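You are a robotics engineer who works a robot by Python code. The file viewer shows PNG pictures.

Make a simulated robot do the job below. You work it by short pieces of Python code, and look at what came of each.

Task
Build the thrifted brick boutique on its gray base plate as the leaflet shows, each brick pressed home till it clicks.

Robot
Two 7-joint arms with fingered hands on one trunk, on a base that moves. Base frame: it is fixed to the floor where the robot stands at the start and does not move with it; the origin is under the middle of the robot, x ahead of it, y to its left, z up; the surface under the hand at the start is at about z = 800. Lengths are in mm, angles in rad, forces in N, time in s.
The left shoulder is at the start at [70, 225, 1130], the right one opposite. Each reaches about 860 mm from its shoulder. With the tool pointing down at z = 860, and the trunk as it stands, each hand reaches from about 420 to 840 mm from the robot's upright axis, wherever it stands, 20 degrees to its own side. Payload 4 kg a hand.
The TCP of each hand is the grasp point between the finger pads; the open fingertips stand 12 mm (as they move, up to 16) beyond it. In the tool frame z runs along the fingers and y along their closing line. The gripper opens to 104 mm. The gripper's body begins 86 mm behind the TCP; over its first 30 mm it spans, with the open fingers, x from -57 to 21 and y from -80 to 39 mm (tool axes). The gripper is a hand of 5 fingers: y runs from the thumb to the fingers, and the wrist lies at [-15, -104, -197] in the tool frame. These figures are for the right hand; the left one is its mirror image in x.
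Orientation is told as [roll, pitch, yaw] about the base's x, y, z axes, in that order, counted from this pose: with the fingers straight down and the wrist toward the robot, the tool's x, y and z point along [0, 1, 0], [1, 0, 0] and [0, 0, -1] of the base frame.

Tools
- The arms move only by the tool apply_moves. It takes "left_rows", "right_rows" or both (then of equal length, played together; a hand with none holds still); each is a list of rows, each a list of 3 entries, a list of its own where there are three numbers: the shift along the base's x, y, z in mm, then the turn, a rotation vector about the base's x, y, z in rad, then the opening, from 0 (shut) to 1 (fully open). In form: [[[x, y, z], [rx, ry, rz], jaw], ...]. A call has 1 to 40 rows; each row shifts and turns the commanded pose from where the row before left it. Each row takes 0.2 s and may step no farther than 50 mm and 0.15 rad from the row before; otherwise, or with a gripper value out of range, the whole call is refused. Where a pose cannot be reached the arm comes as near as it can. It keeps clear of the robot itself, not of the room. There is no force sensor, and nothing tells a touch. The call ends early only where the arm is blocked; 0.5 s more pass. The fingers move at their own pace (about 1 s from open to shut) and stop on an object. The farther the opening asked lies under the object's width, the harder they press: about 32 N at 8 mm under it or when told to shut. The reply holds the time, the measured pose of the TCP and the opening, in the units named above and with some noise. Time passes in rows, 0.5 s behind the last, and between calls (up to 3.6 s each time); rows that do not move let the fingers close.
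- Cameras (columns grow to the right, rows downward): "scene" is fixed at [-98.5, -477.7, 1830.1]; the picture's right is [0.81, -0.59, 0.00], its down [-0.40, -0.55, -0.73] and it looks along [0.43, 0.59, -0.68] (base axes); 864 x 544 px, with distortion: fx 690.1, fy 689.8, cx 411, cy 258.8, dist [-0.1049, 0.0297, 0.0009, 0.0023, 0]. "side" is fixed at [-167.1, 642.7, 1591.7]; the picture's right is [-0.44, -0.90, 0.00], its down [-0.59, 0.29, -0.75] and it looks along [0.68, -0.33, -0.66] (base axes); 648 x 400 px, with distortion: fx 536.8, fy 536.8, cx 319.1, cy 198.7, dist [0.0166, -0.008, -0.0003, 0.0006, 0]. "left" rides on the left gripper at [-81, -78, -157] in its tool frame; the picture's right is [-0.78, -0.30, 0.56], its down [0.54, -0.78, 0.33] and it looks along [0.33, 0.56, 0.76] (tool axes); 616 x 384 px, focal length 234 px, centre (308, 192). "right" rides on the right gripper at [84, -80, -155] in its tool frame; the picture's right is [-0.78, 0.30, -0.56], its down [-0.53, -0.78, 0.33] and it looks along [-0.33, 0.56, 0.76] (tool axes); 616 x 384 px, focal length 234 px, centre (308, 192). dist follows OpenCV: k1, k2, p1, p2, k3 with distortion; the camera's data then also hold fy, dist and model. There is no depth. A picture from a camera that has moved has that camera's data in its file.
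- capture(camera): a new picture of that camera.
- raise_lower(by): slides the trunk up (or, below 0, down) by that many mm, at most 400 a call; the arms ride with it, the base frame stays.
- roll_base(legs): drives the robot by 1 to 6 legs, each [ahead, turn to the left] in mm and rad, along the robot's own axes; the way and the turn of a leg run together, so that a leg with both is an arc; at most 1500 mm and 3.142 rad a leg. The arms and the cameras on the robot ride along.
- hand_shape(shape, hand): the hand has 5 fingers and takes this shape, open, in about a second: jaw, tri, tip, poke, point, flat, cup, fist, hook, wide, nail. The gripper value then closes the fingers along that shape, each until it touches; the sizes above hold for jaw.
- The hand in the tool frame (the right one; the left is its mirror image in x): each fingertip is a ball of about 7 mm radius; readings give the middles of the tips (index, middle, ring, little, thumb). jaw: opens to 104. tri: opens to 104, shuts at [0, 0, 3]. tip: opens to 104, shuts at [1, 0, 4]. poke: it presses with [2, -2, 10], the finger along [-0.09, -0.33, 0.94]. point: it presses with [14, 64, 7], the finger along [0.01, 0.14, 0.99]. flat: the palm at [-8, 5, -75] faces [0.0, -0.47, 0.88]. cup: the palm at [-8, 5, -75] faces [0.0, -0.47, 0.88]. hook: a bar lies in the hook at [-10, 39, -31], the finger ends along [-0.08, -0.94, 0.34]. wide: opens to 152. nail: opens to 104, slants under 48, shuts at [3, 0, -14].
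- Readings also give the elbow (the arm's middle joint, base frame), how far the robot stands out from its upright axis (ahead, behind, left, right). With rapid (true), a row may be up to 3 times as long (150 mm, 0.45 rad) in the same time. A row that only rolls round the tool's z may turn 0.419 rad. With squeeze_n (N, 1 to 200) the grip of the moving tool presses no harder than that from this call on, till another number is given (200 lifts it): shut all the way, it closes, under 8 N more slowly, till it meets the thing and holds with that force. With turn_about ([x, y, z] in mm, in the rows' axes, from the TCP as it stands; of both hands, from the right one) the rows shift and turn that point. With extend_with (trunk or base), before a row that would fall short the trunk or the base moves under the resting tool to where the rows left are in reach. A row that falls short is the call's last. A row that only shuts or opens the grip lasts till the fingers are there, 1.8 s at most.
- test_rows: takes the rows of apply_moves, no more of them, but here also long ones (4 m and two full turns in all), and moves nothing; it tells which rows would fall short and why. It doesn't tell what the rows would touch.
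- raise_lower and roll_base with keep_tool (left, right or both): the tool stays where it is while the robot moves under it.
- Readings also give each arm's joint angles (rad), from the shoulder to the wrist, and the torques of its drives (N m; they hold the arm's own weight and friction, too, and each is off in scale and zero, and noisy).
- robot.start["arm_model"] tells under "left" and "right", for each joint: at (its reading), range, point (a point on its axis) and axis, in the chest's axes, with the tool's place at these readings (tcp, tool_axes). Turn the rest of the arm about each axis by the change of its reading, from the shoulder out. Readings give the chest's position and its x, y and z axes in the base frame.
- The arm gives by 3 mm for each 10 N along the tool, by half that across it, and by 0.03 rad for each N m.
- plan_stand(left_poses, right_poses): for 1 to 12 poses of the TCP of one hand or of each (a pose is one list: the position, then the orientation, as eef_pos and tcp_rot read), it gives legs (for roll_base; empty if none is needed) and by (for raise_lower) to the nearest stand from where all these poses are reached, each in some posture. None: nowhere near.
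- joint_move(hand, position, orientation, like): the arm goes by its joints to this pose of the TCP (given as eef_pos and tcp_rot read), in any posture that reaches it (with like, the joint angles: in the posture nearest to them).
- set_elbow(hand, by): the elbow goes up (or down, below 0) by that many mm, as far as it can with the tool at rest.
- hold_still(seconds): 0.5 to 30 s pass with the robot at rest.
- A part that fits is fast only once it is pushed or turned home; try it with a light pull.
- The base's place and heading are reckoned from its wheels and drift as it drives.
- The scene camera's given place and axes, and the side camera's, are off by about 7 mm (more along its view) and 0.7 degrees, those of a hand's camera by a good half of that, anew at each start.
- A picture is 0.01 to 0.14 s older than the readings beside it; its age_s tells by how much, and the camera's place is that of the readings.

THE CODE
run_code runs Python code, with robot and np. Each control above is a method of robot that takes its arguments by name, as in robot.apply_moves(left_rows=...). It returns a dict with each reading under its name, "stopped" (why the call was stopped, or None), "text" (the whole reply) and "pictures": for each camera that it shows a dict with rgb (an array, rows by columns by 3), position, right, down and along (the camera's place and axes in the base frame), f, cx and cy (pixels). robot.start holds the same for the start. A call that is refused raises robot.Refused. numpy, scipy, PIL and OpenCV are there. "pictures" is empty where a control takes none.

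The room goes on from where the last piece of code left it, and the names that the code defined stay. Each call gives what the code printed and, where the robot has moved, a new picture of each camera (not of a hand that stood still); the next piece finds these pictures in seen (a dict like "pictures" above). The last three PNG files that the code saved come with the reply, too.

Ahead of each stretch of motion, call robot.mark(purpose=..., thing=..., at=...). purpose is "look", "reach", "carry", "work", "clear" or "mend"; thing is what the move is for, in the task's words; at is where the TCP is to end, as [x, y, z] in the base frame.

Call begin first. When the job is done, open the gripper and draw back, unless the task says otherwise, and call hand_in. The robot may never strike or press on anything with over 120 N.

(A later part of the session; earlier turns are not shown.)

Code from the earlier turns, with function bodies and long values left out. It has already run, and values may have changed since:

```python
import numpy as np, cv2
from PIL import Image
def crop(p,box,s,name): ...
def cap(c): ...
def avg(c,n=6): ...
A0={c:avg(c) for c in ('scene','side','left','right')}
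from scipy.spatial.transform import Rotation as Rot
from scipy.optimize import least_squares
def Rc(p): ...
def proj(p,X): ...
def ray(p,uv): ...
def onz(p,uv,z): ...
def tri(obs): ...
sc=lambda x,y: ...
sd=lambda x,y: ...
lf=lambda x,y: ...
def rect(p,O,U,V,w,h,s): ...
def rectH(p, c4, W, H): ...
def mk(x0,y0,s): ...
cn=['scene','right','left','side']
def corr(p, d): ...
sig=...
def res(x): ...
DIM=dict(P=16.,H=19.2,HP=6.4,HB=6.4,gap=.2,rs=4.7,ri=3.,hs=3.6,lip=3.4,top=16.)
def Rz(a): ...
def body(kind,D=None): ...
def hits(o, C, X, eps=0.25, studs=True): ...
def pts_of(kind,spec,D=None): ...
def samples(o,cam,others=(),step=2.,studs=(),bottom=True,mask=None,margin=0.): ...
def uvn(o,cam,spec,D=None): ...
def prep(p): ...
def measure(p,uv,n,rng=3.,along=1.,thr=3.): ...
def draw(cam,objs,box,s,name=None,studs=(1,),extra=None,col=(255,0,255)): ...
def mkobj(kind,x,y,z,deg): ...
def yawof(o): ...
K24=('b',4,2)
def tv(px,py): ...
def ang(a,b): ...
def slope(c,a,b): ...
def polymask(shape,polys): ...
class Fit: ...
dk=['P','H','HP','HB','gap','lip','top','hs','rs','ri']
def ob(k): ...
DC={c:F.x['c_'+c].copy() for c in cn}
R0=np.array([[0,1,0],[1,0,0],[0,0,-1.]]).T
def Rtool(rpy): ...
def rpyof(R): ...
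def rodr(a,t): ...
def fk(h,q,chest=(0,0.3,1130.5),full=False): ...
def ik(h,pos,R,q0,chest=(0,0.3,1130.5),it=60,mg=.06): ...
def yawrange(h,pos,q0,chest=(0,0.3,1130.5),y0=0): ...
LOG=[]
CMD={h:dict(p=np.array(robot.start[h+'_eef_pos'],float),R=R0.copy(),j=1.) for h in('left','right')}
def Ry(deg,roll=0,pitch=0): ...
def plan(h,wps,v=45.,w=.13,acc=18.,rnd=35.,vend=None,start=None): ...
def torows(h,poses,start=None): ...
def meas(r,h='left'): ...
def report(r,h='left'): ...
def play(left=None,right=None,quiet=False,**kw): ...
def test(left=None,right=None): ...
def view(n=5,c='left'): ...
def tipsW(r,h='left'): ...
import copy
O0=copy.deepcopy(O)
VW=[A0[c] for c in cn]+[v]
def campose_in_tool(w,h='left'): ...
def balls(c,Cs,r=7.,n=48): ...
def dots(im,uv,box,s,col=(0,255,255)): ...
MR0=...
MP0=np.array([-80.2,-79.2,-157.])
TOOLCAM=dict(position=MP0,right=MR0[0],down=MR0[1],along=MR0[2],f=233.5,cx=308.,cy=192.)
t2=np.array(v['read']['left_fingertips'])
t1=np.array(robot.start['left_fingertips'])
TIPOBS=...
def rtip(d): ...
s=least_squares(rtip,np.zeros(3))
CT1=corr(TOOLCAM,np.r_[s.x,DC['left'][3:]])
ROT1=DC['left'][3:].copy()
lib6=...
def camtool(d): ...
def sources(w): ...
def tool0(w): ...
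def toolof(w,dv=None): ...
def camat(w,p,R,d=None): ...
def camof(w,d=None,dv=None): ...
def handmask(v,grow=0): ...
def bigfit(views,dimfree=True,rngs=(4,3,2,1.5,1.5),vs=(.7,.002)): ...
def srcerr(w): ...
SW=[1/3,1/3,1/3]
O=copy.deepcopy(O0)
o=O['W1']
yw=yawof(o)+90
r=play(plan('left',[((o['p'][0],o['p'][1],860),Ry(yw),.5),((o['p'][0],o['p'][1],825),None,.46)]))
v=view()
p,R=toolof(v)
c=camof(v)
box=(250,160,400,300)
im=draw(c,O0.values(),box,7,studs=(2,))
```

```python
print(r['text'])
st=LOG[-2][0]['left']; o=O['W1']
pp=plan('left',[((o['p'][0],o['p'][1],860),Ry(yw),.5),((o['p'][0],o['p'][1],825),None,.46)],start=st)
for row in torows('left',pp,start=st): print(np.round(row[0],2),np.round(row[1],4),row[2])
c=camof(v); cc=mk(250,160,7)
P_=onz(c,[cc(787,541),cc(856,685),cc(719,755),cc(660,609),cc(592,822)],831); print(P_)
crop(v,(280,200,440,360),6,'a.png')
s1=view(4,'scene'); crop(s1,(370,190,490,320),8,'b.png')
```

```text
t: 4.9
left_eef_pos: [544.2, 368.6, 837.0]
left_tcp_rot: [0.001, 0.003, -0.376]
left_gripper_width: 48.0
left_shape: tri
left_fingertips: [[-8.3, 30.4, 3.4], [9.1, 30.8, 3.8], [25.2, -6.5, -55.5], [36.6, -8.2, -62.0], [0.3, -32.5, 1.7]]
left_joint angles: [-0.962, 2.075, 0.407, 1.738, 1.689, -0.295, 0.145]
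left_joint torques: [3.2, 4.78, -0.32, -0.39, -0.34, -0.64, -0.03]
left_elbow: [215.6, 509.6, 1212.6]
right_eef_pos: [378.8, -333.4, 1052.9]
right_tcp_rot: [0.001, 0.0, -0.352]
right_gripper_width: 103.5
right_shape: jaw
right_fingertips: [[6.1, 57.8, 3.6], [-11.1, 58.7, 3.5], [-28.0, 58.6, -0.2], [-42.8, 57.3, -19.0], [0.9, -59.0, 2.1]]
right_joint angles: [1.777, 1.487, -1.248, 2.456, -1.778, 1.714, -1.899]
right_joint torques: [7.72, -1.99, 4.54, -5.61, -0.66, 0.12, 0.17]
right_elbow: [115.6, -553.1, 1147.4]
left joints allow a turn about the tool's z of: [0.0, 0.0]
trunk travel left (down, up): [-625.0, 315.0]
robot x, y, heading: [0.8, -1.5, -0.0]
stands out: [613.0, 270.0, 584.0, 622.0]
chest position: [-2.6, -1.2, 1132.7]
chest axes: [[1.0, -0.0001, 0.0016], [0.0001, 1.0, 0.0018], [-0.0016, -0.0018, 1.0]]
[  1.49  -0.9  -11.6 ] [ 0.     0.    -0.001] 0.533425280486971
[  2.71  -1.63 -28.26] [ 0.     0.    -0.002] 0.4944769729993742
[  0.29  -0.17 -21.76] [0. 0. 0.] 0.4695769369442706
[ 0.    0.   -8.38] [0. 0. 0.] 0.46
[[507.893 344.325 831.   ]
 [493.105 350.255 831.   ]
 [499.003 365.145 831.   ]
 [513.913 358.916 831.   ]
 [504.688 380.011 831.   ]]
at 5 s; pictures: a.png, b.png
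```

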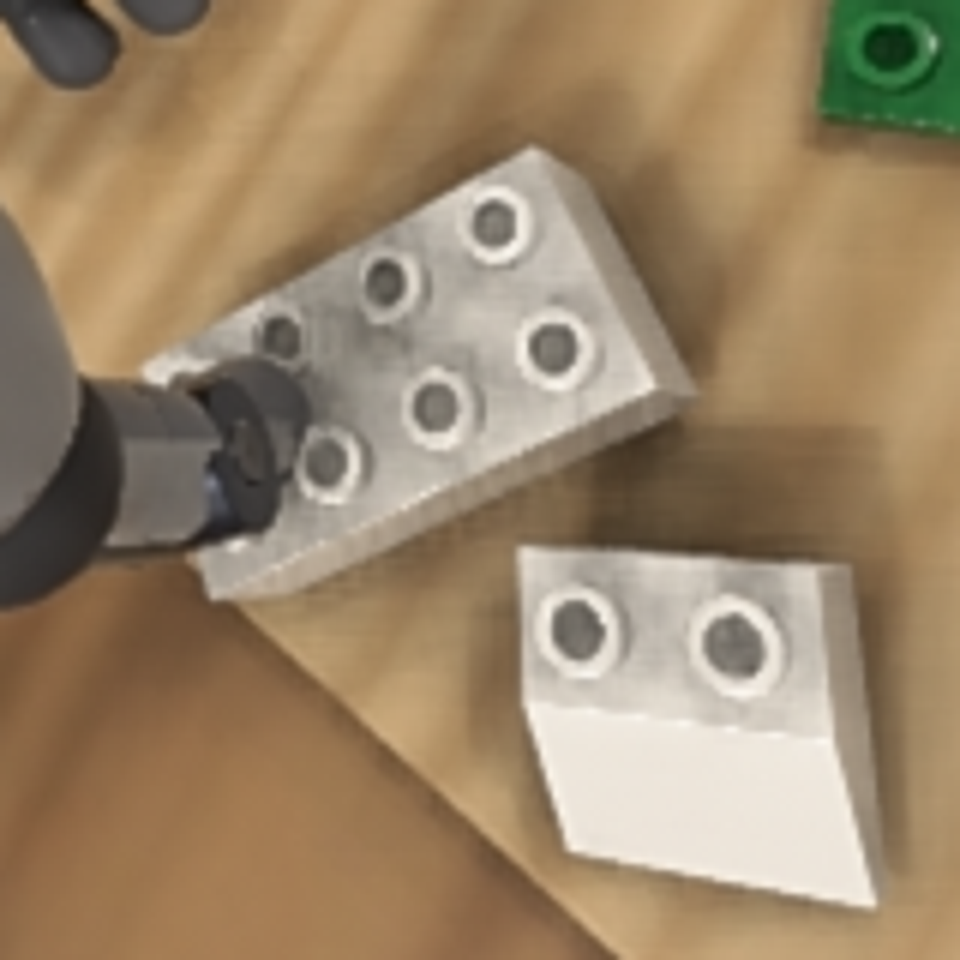

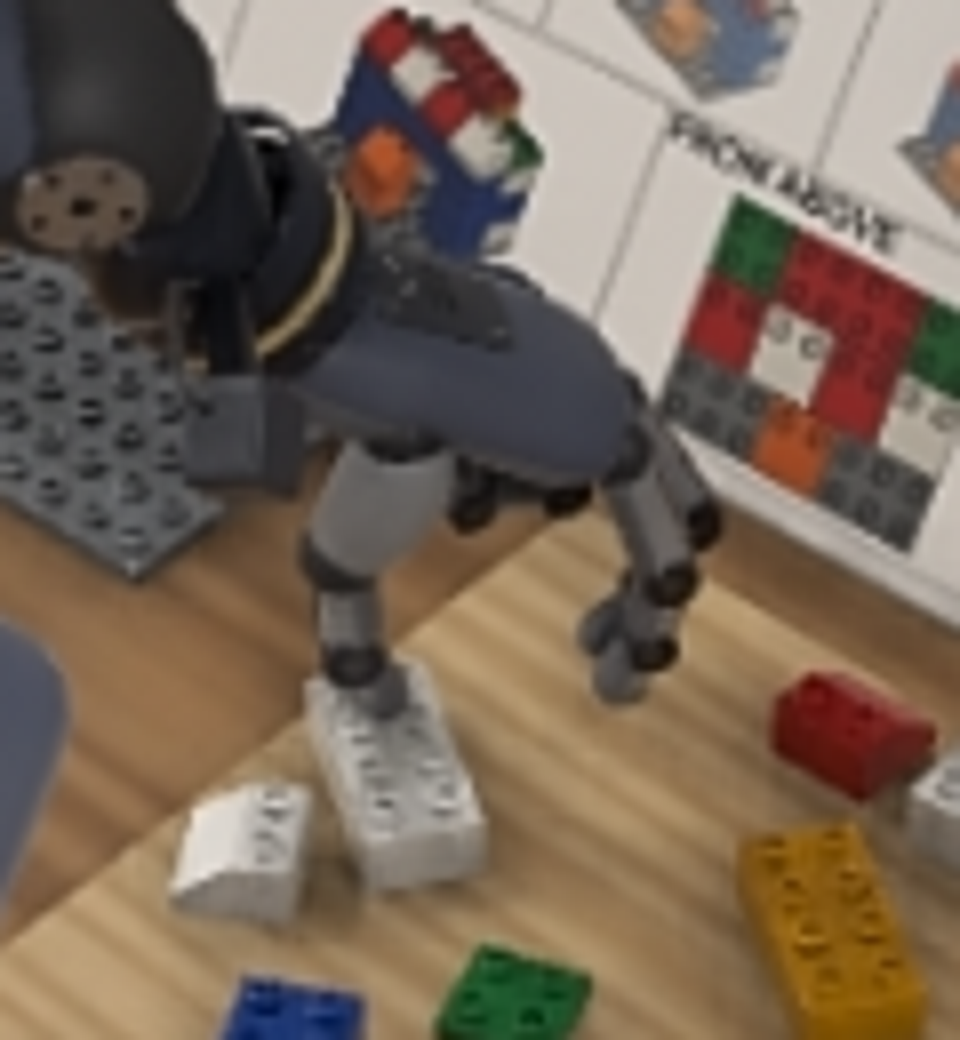

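```python
allk=list(O)
for w in VW[:5]: w['see']=list(allk)
O0['W1']=copy.deepcopy(O['W1'])
O0['W1b']=mkobj(K24,509.3,369.6,O0['Y']['p'][2],-111.4)
v['see']=[k for k in allk if k!='W1']+['W1b']
F=bigfit(VW)
def sync():
    for k in O:
        if O[k].get('on','board')=='board': O[k].update(copy.deepcopy(O0[O[k].get('key',k)]))
O['W1']['key']='W1b'; sync()
o=O['W1']; print(o['p'],yawof(o))
yw=yawof(o)+90; g=o['p']+Ry(yw)[:,0]*5.5+Ry(yw)[:,1]*2
robot.mark(purpose='mend',thing='white 2x4 brick',at=[float(g[0]),float(g[1]),825])
r=play(plan('left',[((543,372,853),Ry(yw),.46),((g[0],g[1],853),None,.44)],v=25,acc=12,rnd=8))
v=view(); v['mask']=handmask(v); v['see']=[k for k in allk if k!='W1']+['W1b']; VW.append(v)
p,R=toolof(v); c=camof(v); box=(250,160,430,340)
im=draw(c,O.values(),box,6,studs=(2,)); dots(im,balls(c,np.array(r['left_fingertips'])[[0,1,4]]@R.T+p),box,6); Image.fromarray(im).save('a.png')
```

```text
n 10775 mad 0.174
c_scene [-5.96  -2.58  -5.928  0.015 -0.013  0.007] [2.488 1.469 1.844 0.001 0.002 0.002]
c_right [ 7.594  3.402  8.012  0.     0.007 -0.002] [0.828 0.797 0.908 0.001 0.002 0.002]
c_left [-0.053  0.052  0.069  0.001  0.001  0.001] [0.296 0.297 0.763 0.002 0.001 0.002]
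c_side [ 5.182  3.917  3.638 -0.006 -0.003 -0.001] [1.915 1.19  1.305 0.001 0.002 0.002]
base [540.438 560.709  -1.36 ] [0.794 0.601 0.002]
z [807.93  798.222] [0.828 0.844]
dim [16.009 18.462  5.501  6.4    0.468  6.384 15.781  4.485  4.7    2.634] [0.018 0.059 0.126 0.001 0.032 0.092 0.041 0.04  0.5   0.012]
v2 [ 0.278  0.046 -1.241 -0.001  0.001 -0.   ] [0.483 0.498 0.45  0.001 0.001 0.001]
v4 [-0.102  0.145  0.326 -0.     0.001  0.   ] [0.418 0.428 0.409 0.001 0.001 0.001]
v5 [-0.126  0.312  0.944  0.001 -0.001  0.   ] [0.422 0.434 0.423 0.001 0.001 0.001]
[509.508 369.674 807.93 ] -112.0036658058253
t 6.4 stop None | pos [513.7 374.3 851.4] err [ 0.28  0.28 -1.6 ] fk err [ 0.72 -0.24 -0.86] rot err [-0.     0.002  0.   ] w 46.6 chest [0.2, 0.4, 1132.4]
   q [-0.794, 1.965, 0.318, 1.861, 1.581, -0.368, 0.19] tips [[-8.6, 30.1, 4.8], [8.8, 30.5, 4.4], [25.2, -6.5, -55.5], [35.7, -7.7, -62.3], [0.5, -31.0, 3.3]]
at 6 s; pictures: scene, left, side, a.png
```

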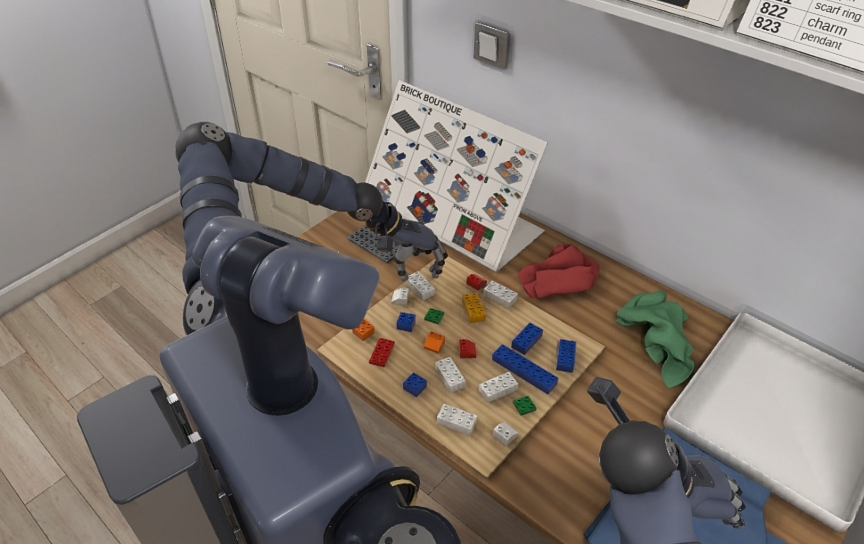

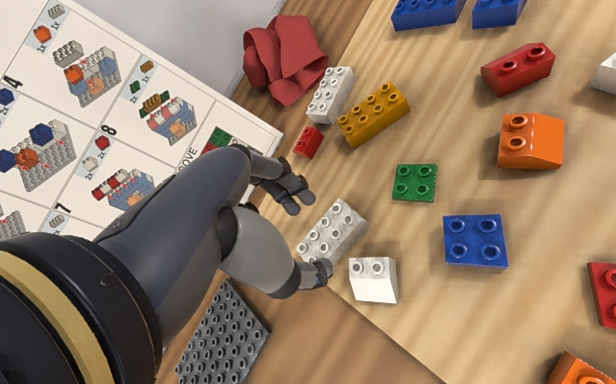

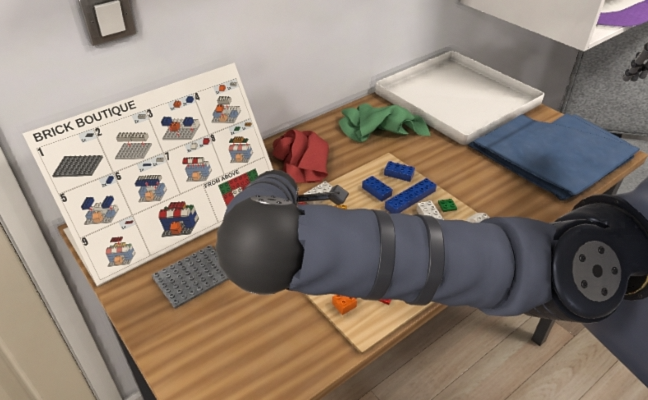

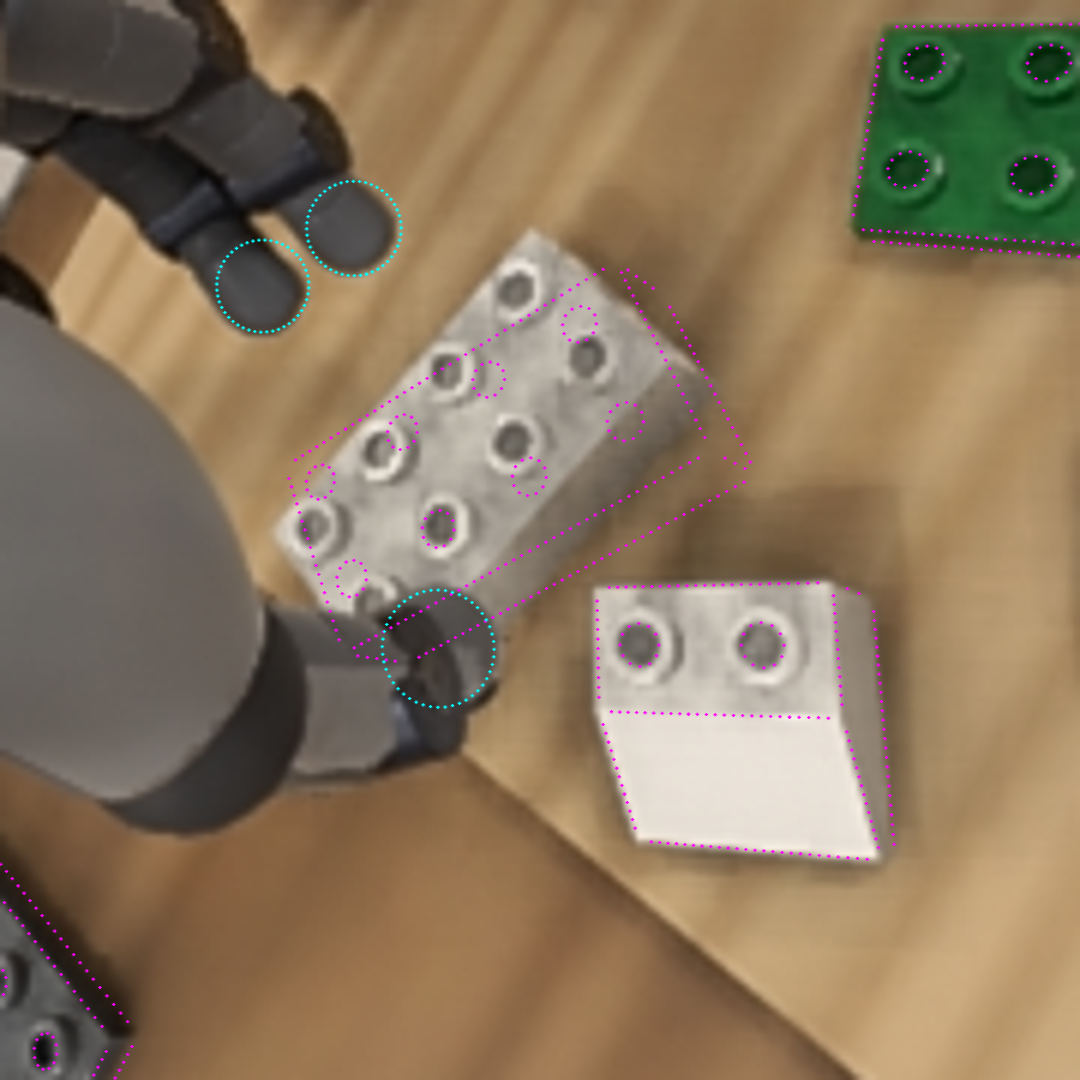

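```python
lib7=r'''
def grads(w):
    if '_g' not in w:
        f=cv2.GaussianBlur(w['rgb'].astype(np.float32),(0,0),1.)
        w['_g']=(cv2.Sobel(f,cv2.CV_32F,1,0)/8,cv2.Sobel(f,cv2.CV_32F,0,1)/8)
    return w['_g']
def coarse(w,o,rad=12,dyaw=24,st=1.5,cam=None):
    cam=cam or camof(w); gx,gy=grads(w); best=(-1,None); m=w.get('mask')
    g=np.arange(-rad,rad+.01,st); D=np.stack(np.meshgrid(g,g),-1).reshape(-1,2)
    for a in np.radians(np.arange(-dyaw,dyaw+.01,3)):
        q=dict(o,R=Rz(a)@o['R']); sp=samples(q,cam,step=3.,studs=(2,)); X,_=pts_of(q['kind'],sp); W=X@q['R'].T+q['p']; n=uvn(q,cam,sp)[1]
        uv=proj(cam,(W[None]+np.c_[D,np.zeros(len(D))][:,None]).reshape(-1,3)).reshape(len(D),-1,2)
        k=np.clip(uv.round().astype(int),0,[615,383])
        s=np.linalg.norm(gx[k[...,1],k[...,0]]*n[None,:,:1]+gy[k[...,1],k[...,0]]*n[None,:,1:],axis=2); s=np.minimum(s,20)
        if m is not None: s=np.where(m[k[...,1],k[...,0]],6,s)
        s=s.mean(1); i=s.argmax()
        if s[i]>best[0]: best=(s[i],dict(q,p=q['p']+np.r_[D[i],0]))
    return best[1]
def seen_by(w,cam,ks):
    out=[]
    for k in ks:
        uv=proj(cam,O[k]['p'])[0]
        if (O[k]['p']-cam['position'])@cam['along']>30 and -20<uv[0]<636 and -20<uv[1]<404: out.append(k)
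    return out
def track(w,k,search=True,**kw):
    # refit the loose brick k and the hand's pose in this picture against the other loose bricks
    cam=camof(w); o=O[k]
    if search: o=coarse(w,o,**kw)
    ref=seen_by(w,cam,[j for j in O if j!=k and O[j].get('on','board')=='board' and j!='base'])
    x={'v':w.get('dv',np.zeros(6)),'o':[o['p'][0],o['p'][1],np.radians(yawof(o))]}
    F=Fit(x,{'v':(np.zeros(6),[.7]*3+[.002]*3)}); cf=lambda x:camof(w,None,x['v']); of=lambda x:dict(kind=o['kind'],p=np.r_[x['o'][:2],o['p'][2]],R=Rz(x['o'][2]))
    oth=lambda x:[O[j] for j in ref]+[of(x)]
    for j in ref: F.items.append(dict(view=w,key=j,cam=cf,obj=(lambda x,j=j:O[j]),deps=['v'],mask=w['mask'],studs=(2,),others=oth))
    F.items.append(dict(view=w,key=k,cam=cf,obj=of,deps=['v','o'],mask=w['mask'],studs=(2,),others=oth))
    F.run((3,2,1.5,1.5)); w['dv']=F.x['v']; n=of(F.x)
    print(k,'moved',(n['p']-O[k]['p'])[:2].round(2),round(yawof(n)-yawof(O[k]),2),'now',n['p'].round(2),round(yawof(n),2),'dv',w['dv'].round(4))
    print('  mads',{it['key']:round(float(np.median(np.abs(it['r']))),2) for it in F.items if len(it['sp'])})
    O[k].update(n); return n
def show(w,objs=None,box=(250,160,430,340),s=6,name='a.png',tips=True):
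    p,R=toolof(w); c=camof(w); im=draw(c,list(objs if objs is not None else O.values()),box,s,studs=(2,))
    if tips: dots(im,balls(c,np.array(w['read']['left_fingertips'])[[0,1,4]]@R.T+p,n=24),box,s)
    Image.fromarray(im).save(name)
def look(n=5):
    w=view(n); w['mask']=handmask(w); return w
'''
open('lib7.py','w').write(lib7); exec(lib7)
n=track(v,'W1'); O0['W1c']=copy.deepcopy(n); O['W1']['key']='W1c'; v['see']=[k for k in allk if k!='W1']+['W1c']
show(v); print(srcerr(v)); print(O['WS1']['p'],yawof(O['WS1']))
```

```text
n 1615 mad 0.185
W1 moved [3.12 1.1 ] 19.3 now [512.63 370.78 807.93] -92.71 dv [-0.238 -0.086 -0.075 -0.002  0.001 -0.   ]
  mads {'Y': 0.1, 'W2': 0.2, 'B24a': 0.15, 'B22a': 0.58, 'O22': 0.29, 'G1': 0.18, 'OS': 0.2, 'RS1': 0.17, 'RS2': 0.19, 'WS1': 0.17, 'W1': 0.15}
[[ 0.4  1.1 -0.5  1.6  0.1 -0.3]
 [ 0.8  0.6  0.2  1.6 -2.7 -0.3]
 [-0.5 -1.4  0.5  1.8  1.   1.4]
 [ 0.1  0.8  1.1  1.8 -2.2 -0.3]]
[460.897 370.945 807.93 ] -136.3416826942306
at 6 s; pictures: a.png
```

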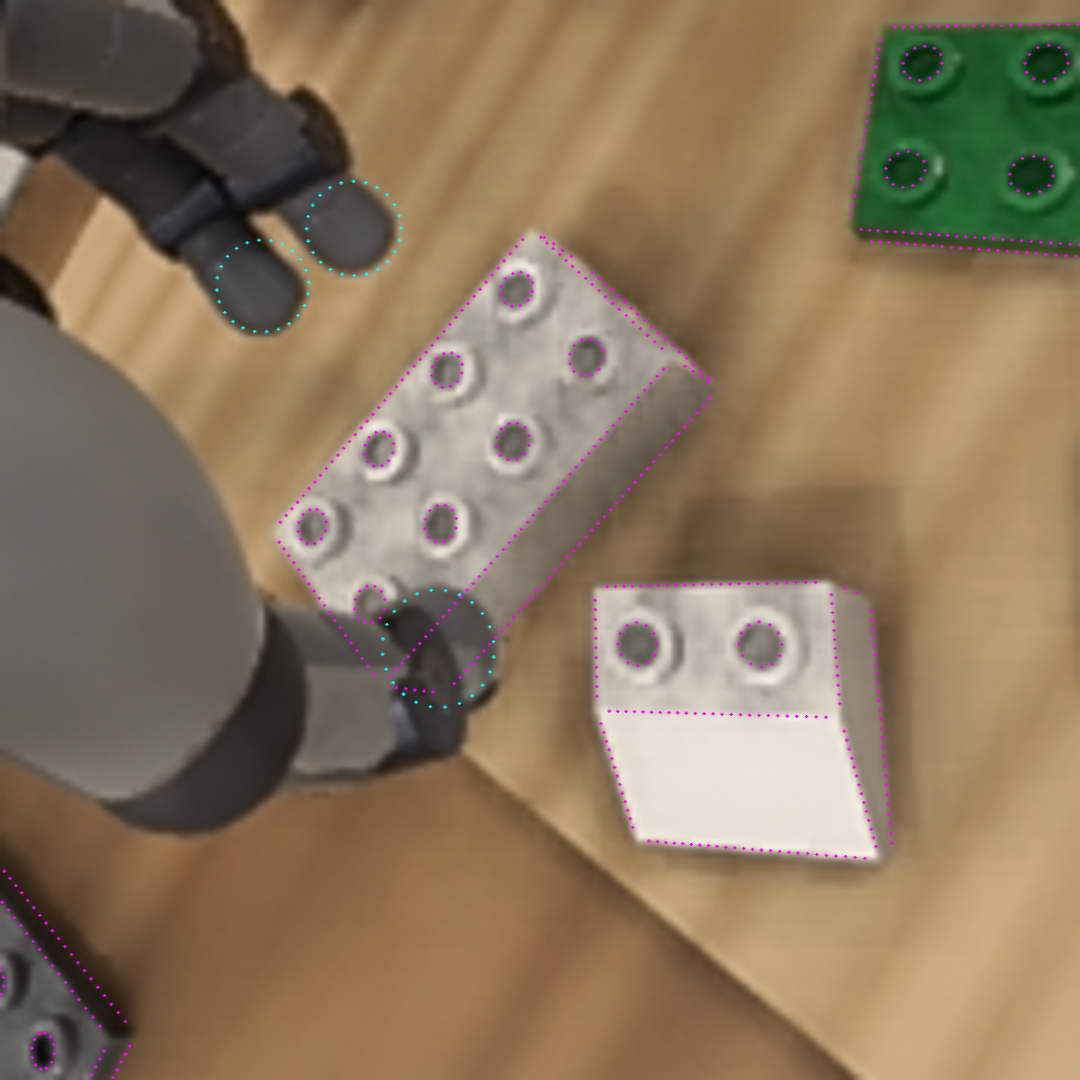

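```python
o=O['W1']; yw=yawof(o)+90; g=o['p']+Ry(yw)[:,0]*8+Ry(yw)[:,1]*3.2
robot.mark(purpose='reach',thing='white 2x4 brick',at=[float(g[0]),float(g[1]),826.5])
r=play(plan('left',[((g[0],g[1],848),Ry(yw),.42),((g[0],g[1],826.5),None,.405)],v=25,acc=8,rnd=6,vend=3))
v=look(); n=track(v,'W1'); show(v); print(srcerr(v)); p,R=toolof(v); print('brick in tool',(n['p']-p)@R)
```

```text
t 8.0 stop None | pos [516.1 379.4 826.7] err [-0.1   0.78  0.2 ] fk err [ 0.27 -0.36  0.24] rot err [-0.002  0.     0.001] w 42.2 chest [0.4, -0.2, 1129.9]
   q [-0.923, 1.965, 0.41, 1.925, 0.932, -0.51, 1.077] tips [[-9.2, 28.3, 4.5], [9.0, 28.7, 3.6], [25.2, -6.5, -55.5], [35.7, -7.7, -62.3], [0.1, -28.8, 3.0]]
n 1371 mad 0.176
W1 moved [0.01 0.  ] 0.05 now [512.63 370.78 807.93] -92.66 dv [-0.589  0.286 -0.2   -0.001  0.002  0.   ]
  mads {'Y': 0.15, 'W2': 0.15, 'B22a': 0.45, 'G1': 0.14, 'OS': 0.21, 'RS2': 0.19, 'WS1': 0.18, 'W1': 0.16}
[[ 0.1  0.9  0.3  1.5 -3.5  0.3]
 [ 0.4 -0.3  0.3  0.7 -1.5  0.1]
 [ 1.3 -1.5  0.  -0.6 -2.1 -0.4]
 [ 0.2  0.1  0.1  3.5 -3.6 -0.9]]
brick in tool [-7.831 -2.98  18.541]
at 8 s; pictures: scene, left, side, a.png
```

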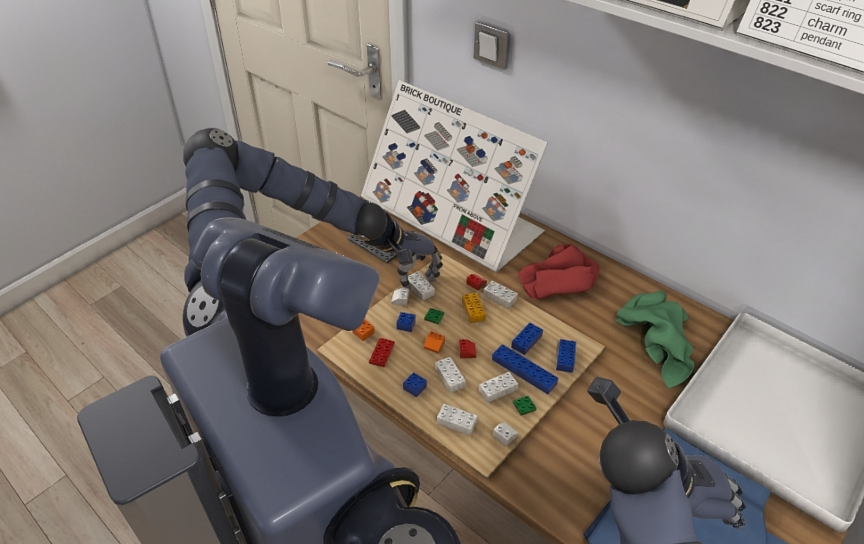

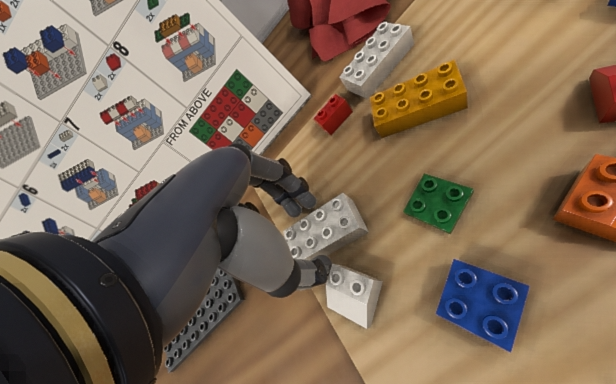

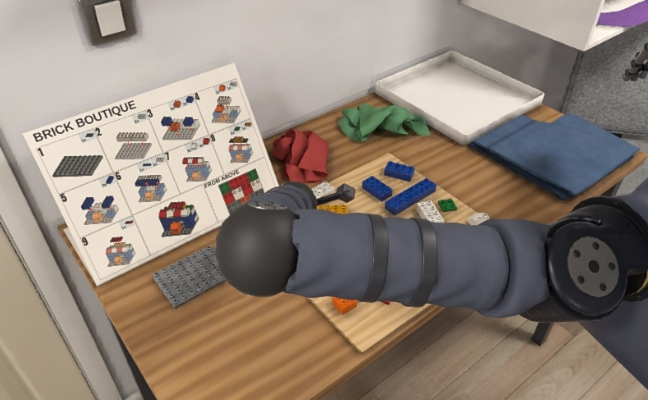

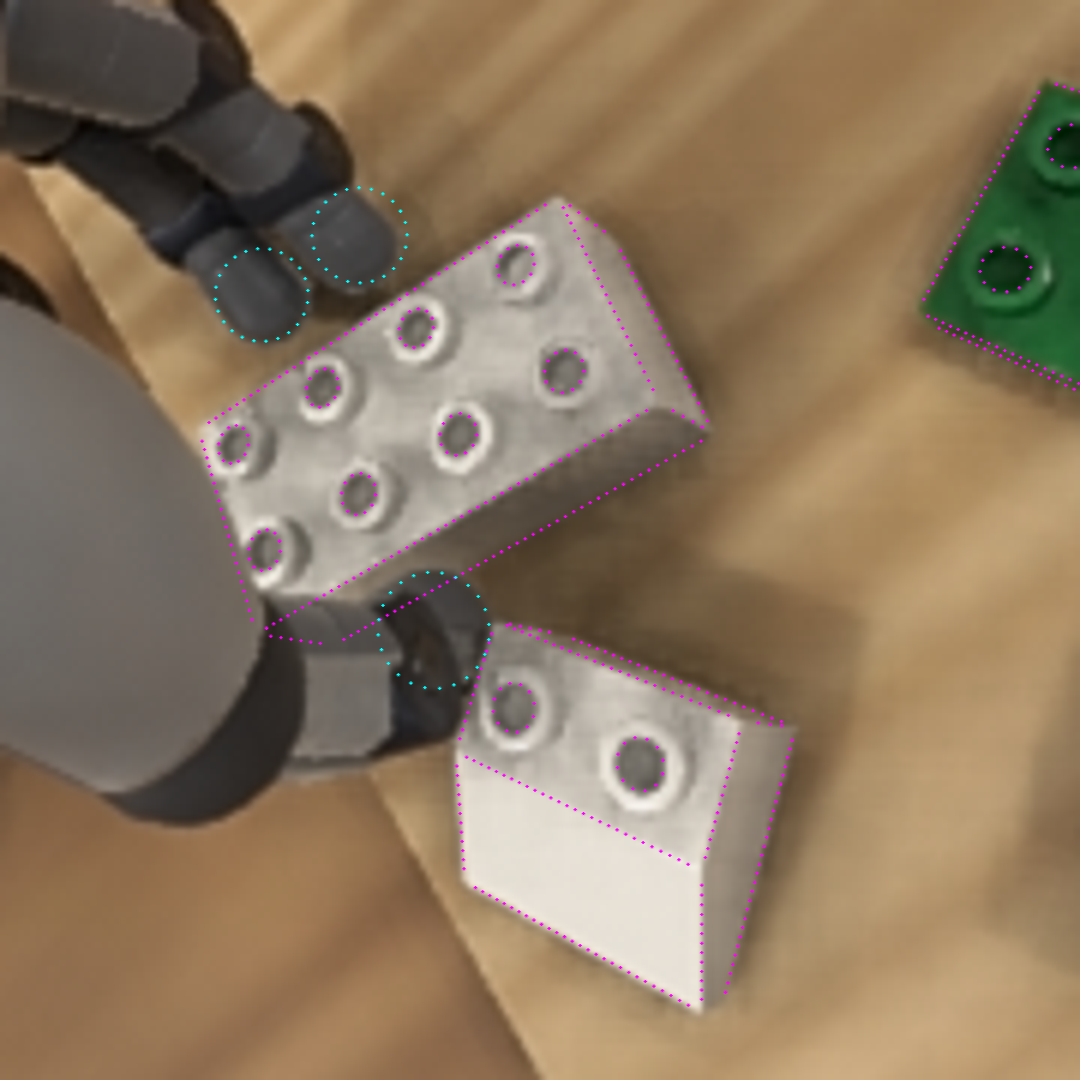

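```python
v['see']=[k for k in allk if k!='W1']+['W1c']; VW.append(v)
c=CMD['left']; q=c['p']+[0,0,-2]
r=play([(q,c['R'],c['j']),(q,c['R'],0.)])
lib8=r'''
def fit6(w,o,sp=(3,3,3),sr=(.1,.1,.1),others=(),rngs=(3,2,1.5,1.5),cam=None,mask=None,bottom=True,studs=(2,),verbose=False):
    cam=cam or camof(w)
    of=lambda x:dict(kind=o['kind'],p=o['p']+o['R']@x['o'][:3],R=o['R']@Rot.from_rotvec(x['o'][3:]).as_matrix())
    F=Fit({'o':np.zeros(6)},{'o':(np.zeros(6),list(sp)+list(sr))})
    F.items.append(dict(view=w,cam=lambda x:cam,obj=of,deps=['o'],mask=w.get('mask') if mask is None else mask,studs=studs,bottom=bottom,others=lambda x:list(others),step=1.5))
    F.run(rngs,verbose=verbose); n=of(F.x); n['sd']=F.sd['o']; n['mad']=F.mad; n['n']=len(F.items[0]['sp']); return n
def tilt(o): return np.degrees(Rot.from_matrix(Rz(-np.radians(yawof(o)))@o['R']).as_rotvec()[:2])
def desc(o): return 'p %s yaw %.2f tilt %s'%(o['p'].round(2),yawof(o),tilt(o).round(2))+(' sd %s mad %.2f n %d'%((o['sd']*[1,1,1,57,57,57]).round(2),o['mad'],o['n']) if 'sd' in o else '')
def intool(o,p,R): return dict(kind=o['kind'],p=(o['p']-p)@R,R=R.T@o['R'])
def inworld(h,p,R): return dict(kind=h['kind'],p=p+R@h['p'],R=R@h['R'])
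'''
open('lib8.py','w').write(lib8); exec(lib8)
v=look(); n=track(v,'W1',rad=6,dyaw=9); p,R=toolof(v); print('brick in tool',(n['p']-p)@R); print(srcerr(v))
n6=fit6(v,n); print(desc(n6)); show(v,[n6])
```

```text
t 9.3 stop None | pos [517.4 378.7 828.3] err [1.2  0.08 3.8 ] fk err [ 1.92 -1.4   3.58] rot err [-0.001 -0.003 -0.003] w 17.2 chest [-0.1, -0.7, 1130.0]
   q [-0.925, 1.967, 0.414, 1.922, 0.93, -0.506, 1.079] tips [[-9.1, 16.2, 4.9], [9.4, 17.0, 5.2], [25.0, -7.2, -54.8], [35.7, -7.7, -62.3], [-0.4, -22.8, 3.9]]
n 1330 mad 0.169
W1 moved [ 2.27 -0.48] -1.67 now [514.91 370.29 807.93] -94.33 dv [-0.012 -0.22  -0.061 -0.001  0.001  0.001]
  mads {'Y': 0.14, 'W2': 0.14, 'B22a': 0.41, 'G1': 0.16, 'OS': 0.2, 'RS2': 0.19, 'WS1': 0.16, 'W1': 0.15}
brick in tool [-7.579 -2.493 20.197]
[[-0.3  0.9  0.2  2.3 -1.  -1.8]
 [ 0.4 -0.6 -0.  -0.8 -1.3  0.2]
 [-0.   0.4  0.   0.2 -0.1  0.2]
 [-1.5  0.8 -3.6  3.5  2.   0.9]]
p [515.19 370.27 807.87] yaw -94.46 tilt [ 0.7  -0.12] sd [0.17 0.23 0.38 0.36 0.31 0.2 ] mad 0.12 n 183
at 9 s; pictures: scene, left, side, a.png
```

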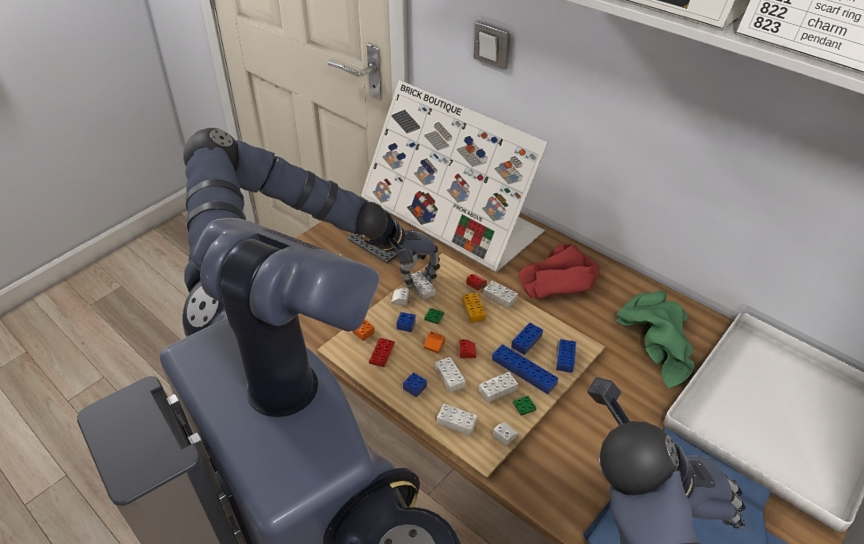

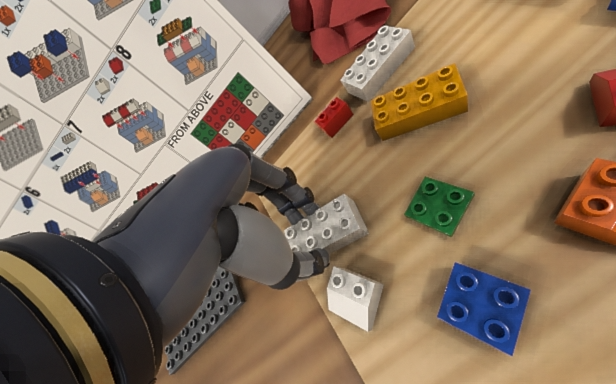

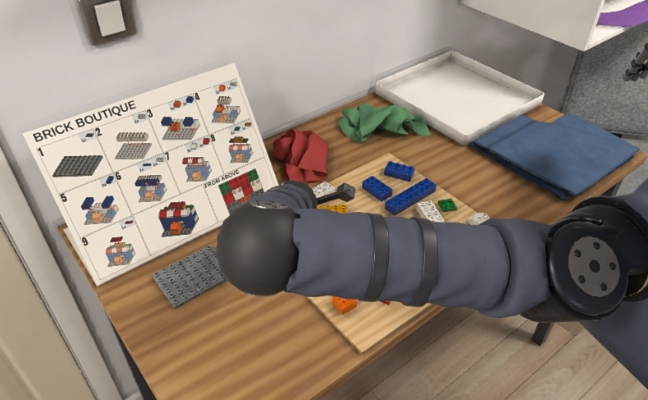

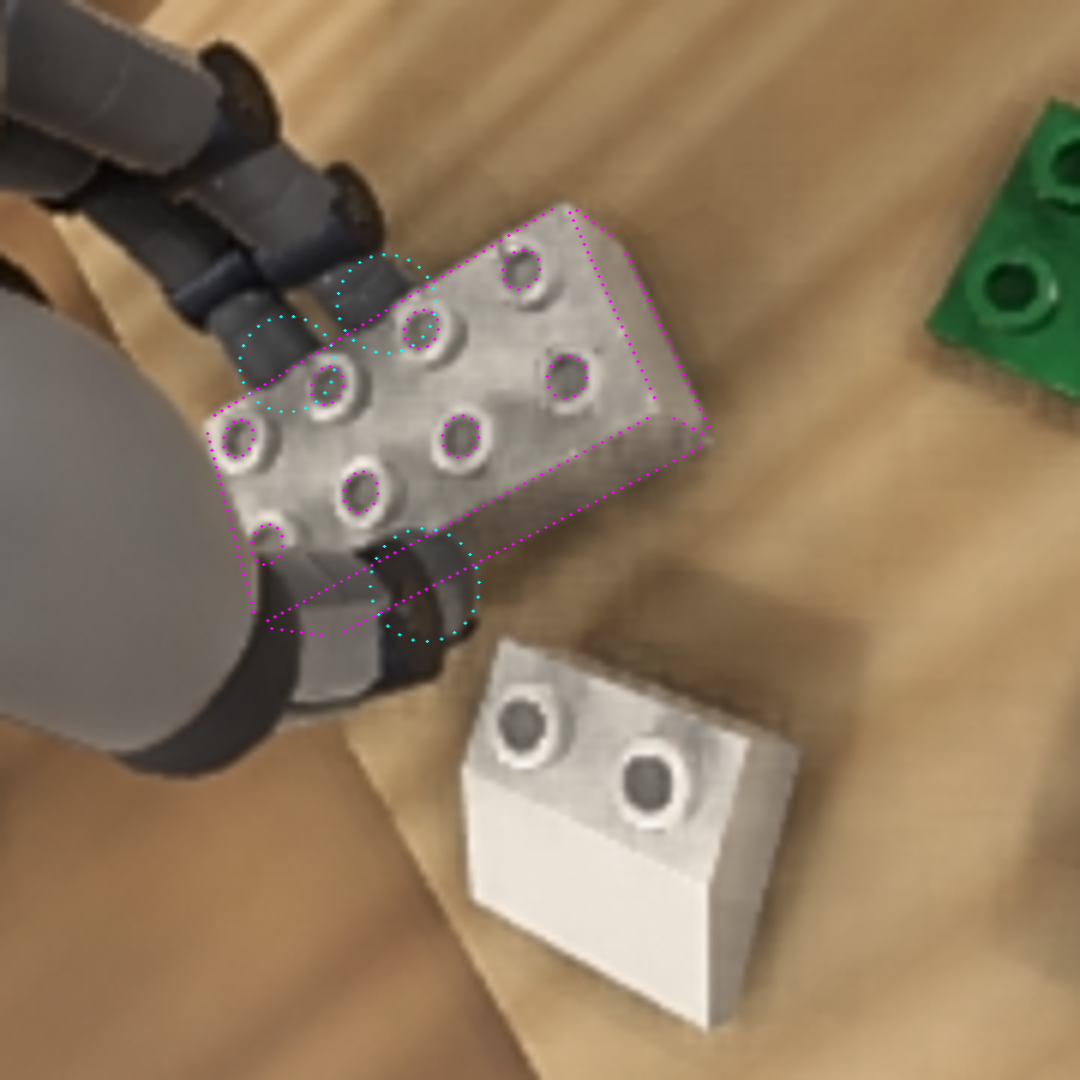

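```python
H=intool(n6,p,R); O['W1']['on']='hand'
robot.mark(purpose='carry',thing='white 2x4 brick',at=[565,600,826])
c=CMD['left']
r=play(plan('left',[(c['p']+[0,0,26],None,0.)],v=25,acc=10))
v=look(); p,R=toolof(v); n6=fit6(v,inworld(H,p,R),rngs=(5,3,2,1.5,1.5)); print(desc(n6)); H=intool(n6,p,R); print(H['p']); show(v,[n6])
```

```text
t 10.6 stop None | pos [516.6 379.8 849.7] err [ 0.4   1.18 -0.8 ] fk err [ 0.29 -0.32 -0.43] rot err [-0.002  0.003 -0.001] w 10.1 chest [0.3, -0.2, 1129.9]
   q [-0.819, 1.96, 0.368, 1.946, 1.033, -0.538, 0.991] tips [[-12.3, 12.3, 5.0], [8.0, 14.5, 5.3], [25.0, -6.4, -64.4], [36.8, -7.1, -69.6], [-6.3, -20.3, 4.5]]
p [513.67 367.51 825.82] yaw -94.78 tilt [ -5.8  -13.35] sd [0.29 0.31 0.57 0.43 0.37 0.35] mad 0.22 n 160
[-11.244  -2.334  24.167]
at 11 s; pictures: scene, left, side, a.png
```

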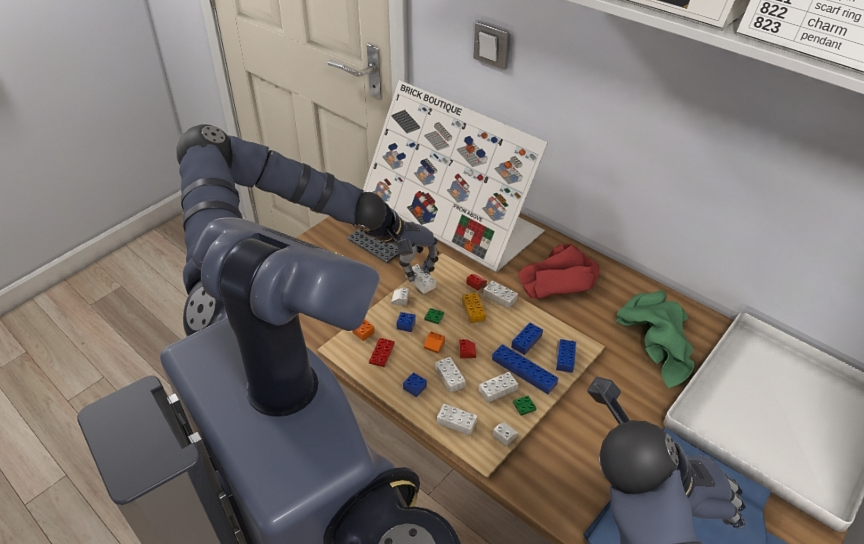

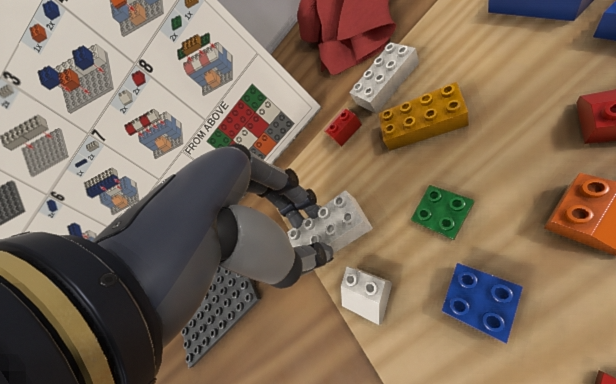

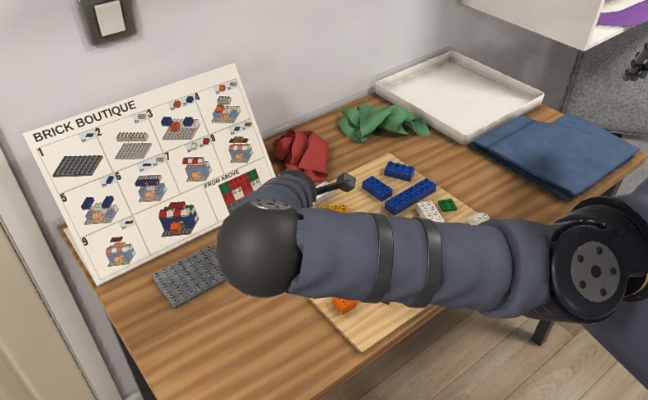

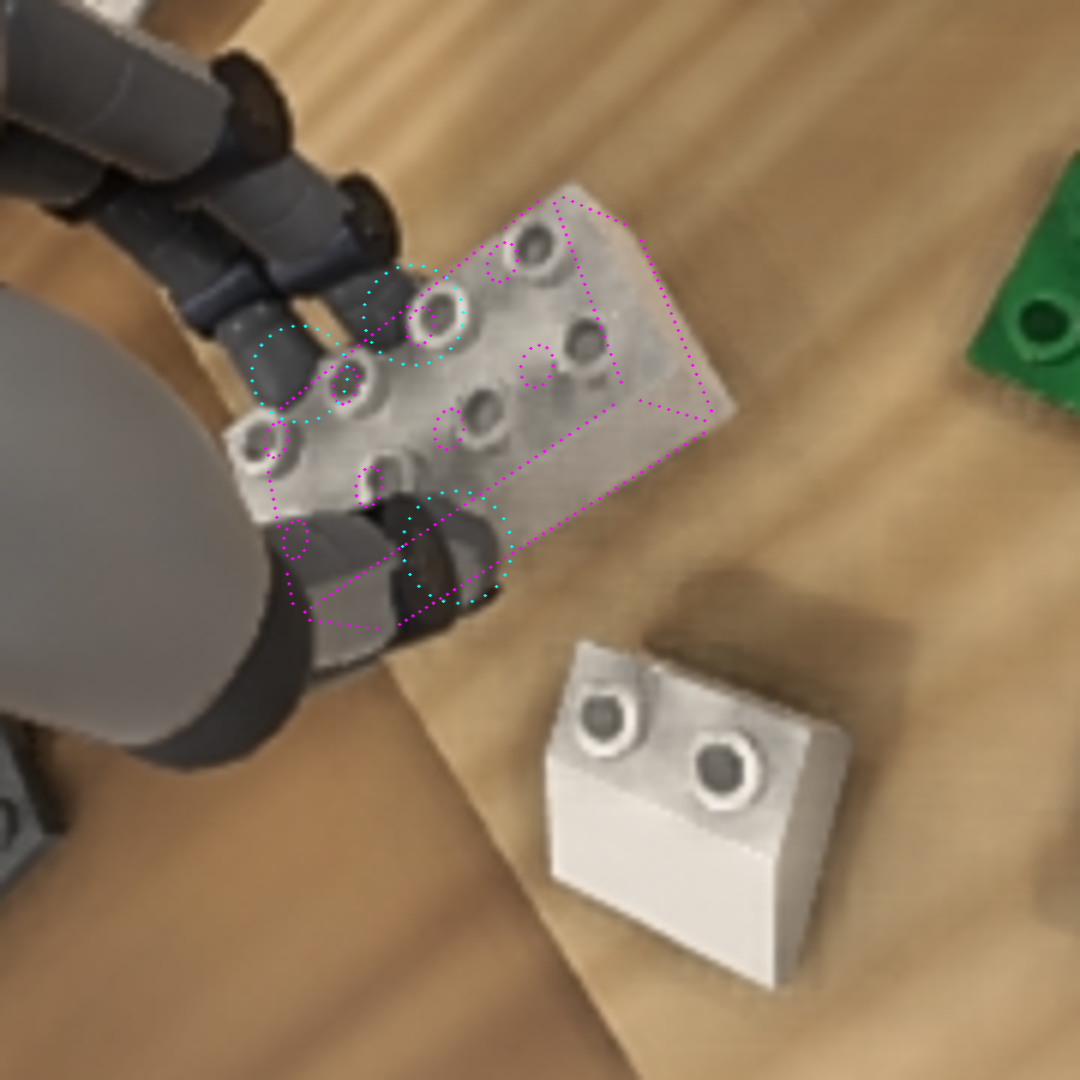

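```python
def pnp(w,o,uvs,idx,cam=None):
    cam=cam or camof(w); V_,F_,E_,st,h=body(o['kind']); X=np.c_[st[idx],np.full(len(idx),h+DIM['hs'])]
    f=lambda d:dict(kind=o['kind'],p=o['p']+d[:3],R=Rot.from_rotvec(d[3:]).as_matrix()@o['R'])
    s=least_squares(lambda d:(proj(cam,X@f(d)['R'].T+f(d)['p'])-uvs).ravel(),np.zeros(6)); print(np.abs(s.fun).max()); return f(s.x)
cc=mk(250,160,6)
n=pnp(v,n6,np.array([cc(260,443),cc(347,380),cc(437,314),cc(533,246),cc(384,478),cc(482,412),cc(585,341)]),[1,3,5,7,2,4,6]); print(desc(n))
n6=fit6(v,n,rngs=(2,1.5,1.5)); print(desc(n6)); show(v,[n6])
tp=np.array(r['left_fingertips'])[[0,1,4]]@R.T+p; print('tips in brick',(tp-n6['p'])@n6['R'])
print(body(K24)[0]@n6['R'].T+n6['p'])
s1=view(4,'scene'); crop(s1,(370,210,470,310),9,'b.png')
print(r['text'])
```

```text
0.10959154390297954
p [512.5  368.17 829.1 ] yaw -88.93 tilt [-4.54  0.45]
p [512.55 368.09 829.32] yaw -89.03 tilt [-4.52  0.61] sd [0.15 0.31 0.45 0.42 0.33 0.26] mad 0.18 n 169
tips in brick [[  2.392  14.408  16.848]
 [-17.714  17.968  16.551]
 [ -5.739 -17.665  14.797]]
[[496.294 399.591 830.903]
 [527.74  400.148 828.414]
 [529.2   399.977 846.817]
 [497.753 399.421 849.306]
 [497.366 336.036 830.229]
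 [528.813 336.593 827.74 ]
 [530.272 336.422 846.144]
 [498.825 335.865 848.632]]
t: 10.6
left_eef_pos: [516.6, 379.8, 849.7]
left_tcp_rot: [-0.002, 0.003, -0.048]
left_gripper_width: 10.1
left_shape: tri
left_fingertips: [[-12.3, 12.3, 5.0], [8.0, 14.5, 5.3], [25.0, -6.4, -64.4], [36.8, -7.1, -69.6], [-6.3, -20.3, 4.5]]
left_joint angles: [-0.819, 1.96, 0.368, 1.946, 1.033, -0.538, 0.991]
left_joint torques: [11.24, 8.79, 7.95, -1.85, -0.28, 0.54, 0.15]
left_elbow: [177.9, 526.1, 1206.3]
right_eef_pos: [379.9, -330.6, 1053.9]
right_tcp_rot: [-0.001, 0.0, -0.352]
right_gripper_width: 103.5
right_shape: jaw
right_fingertips: [[6.1, 57.8, 3.6], [-11.1, 58.7, 3.5], [-28.0, 58.6, -0.2], [-42.8, 57.3, -19.0], [0.9, -59.0, 2.1]]
right_joint angles: [1.784, 1.482, -1.243, 2.45, -1.77, 1.723, -1.902]
right_joint torques: [7.61, -2.08, 4.54, -5.43, -0.75, 0.09, 0.18]
right_elbow: [117.8, -551.7, 1146.2]
left joints allow a turn about the tool's z of: [0.175, -2.094]
trunk travel left (down, up): [-625.0, 315.0]
robot x, y, heading: [0.8, -1.5, -0.0]
stands out: [570.0, 270.0, 605.0, 620.0]
chest position: [0.3, -0.2, 1129.9]
chest axes: [[1.0, 0.0, -0.0001], [0.0, 1.0, 0.0], [0.0001, 0.0, 1.0]]
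at 11 s; pictures: a.png, b.png
```

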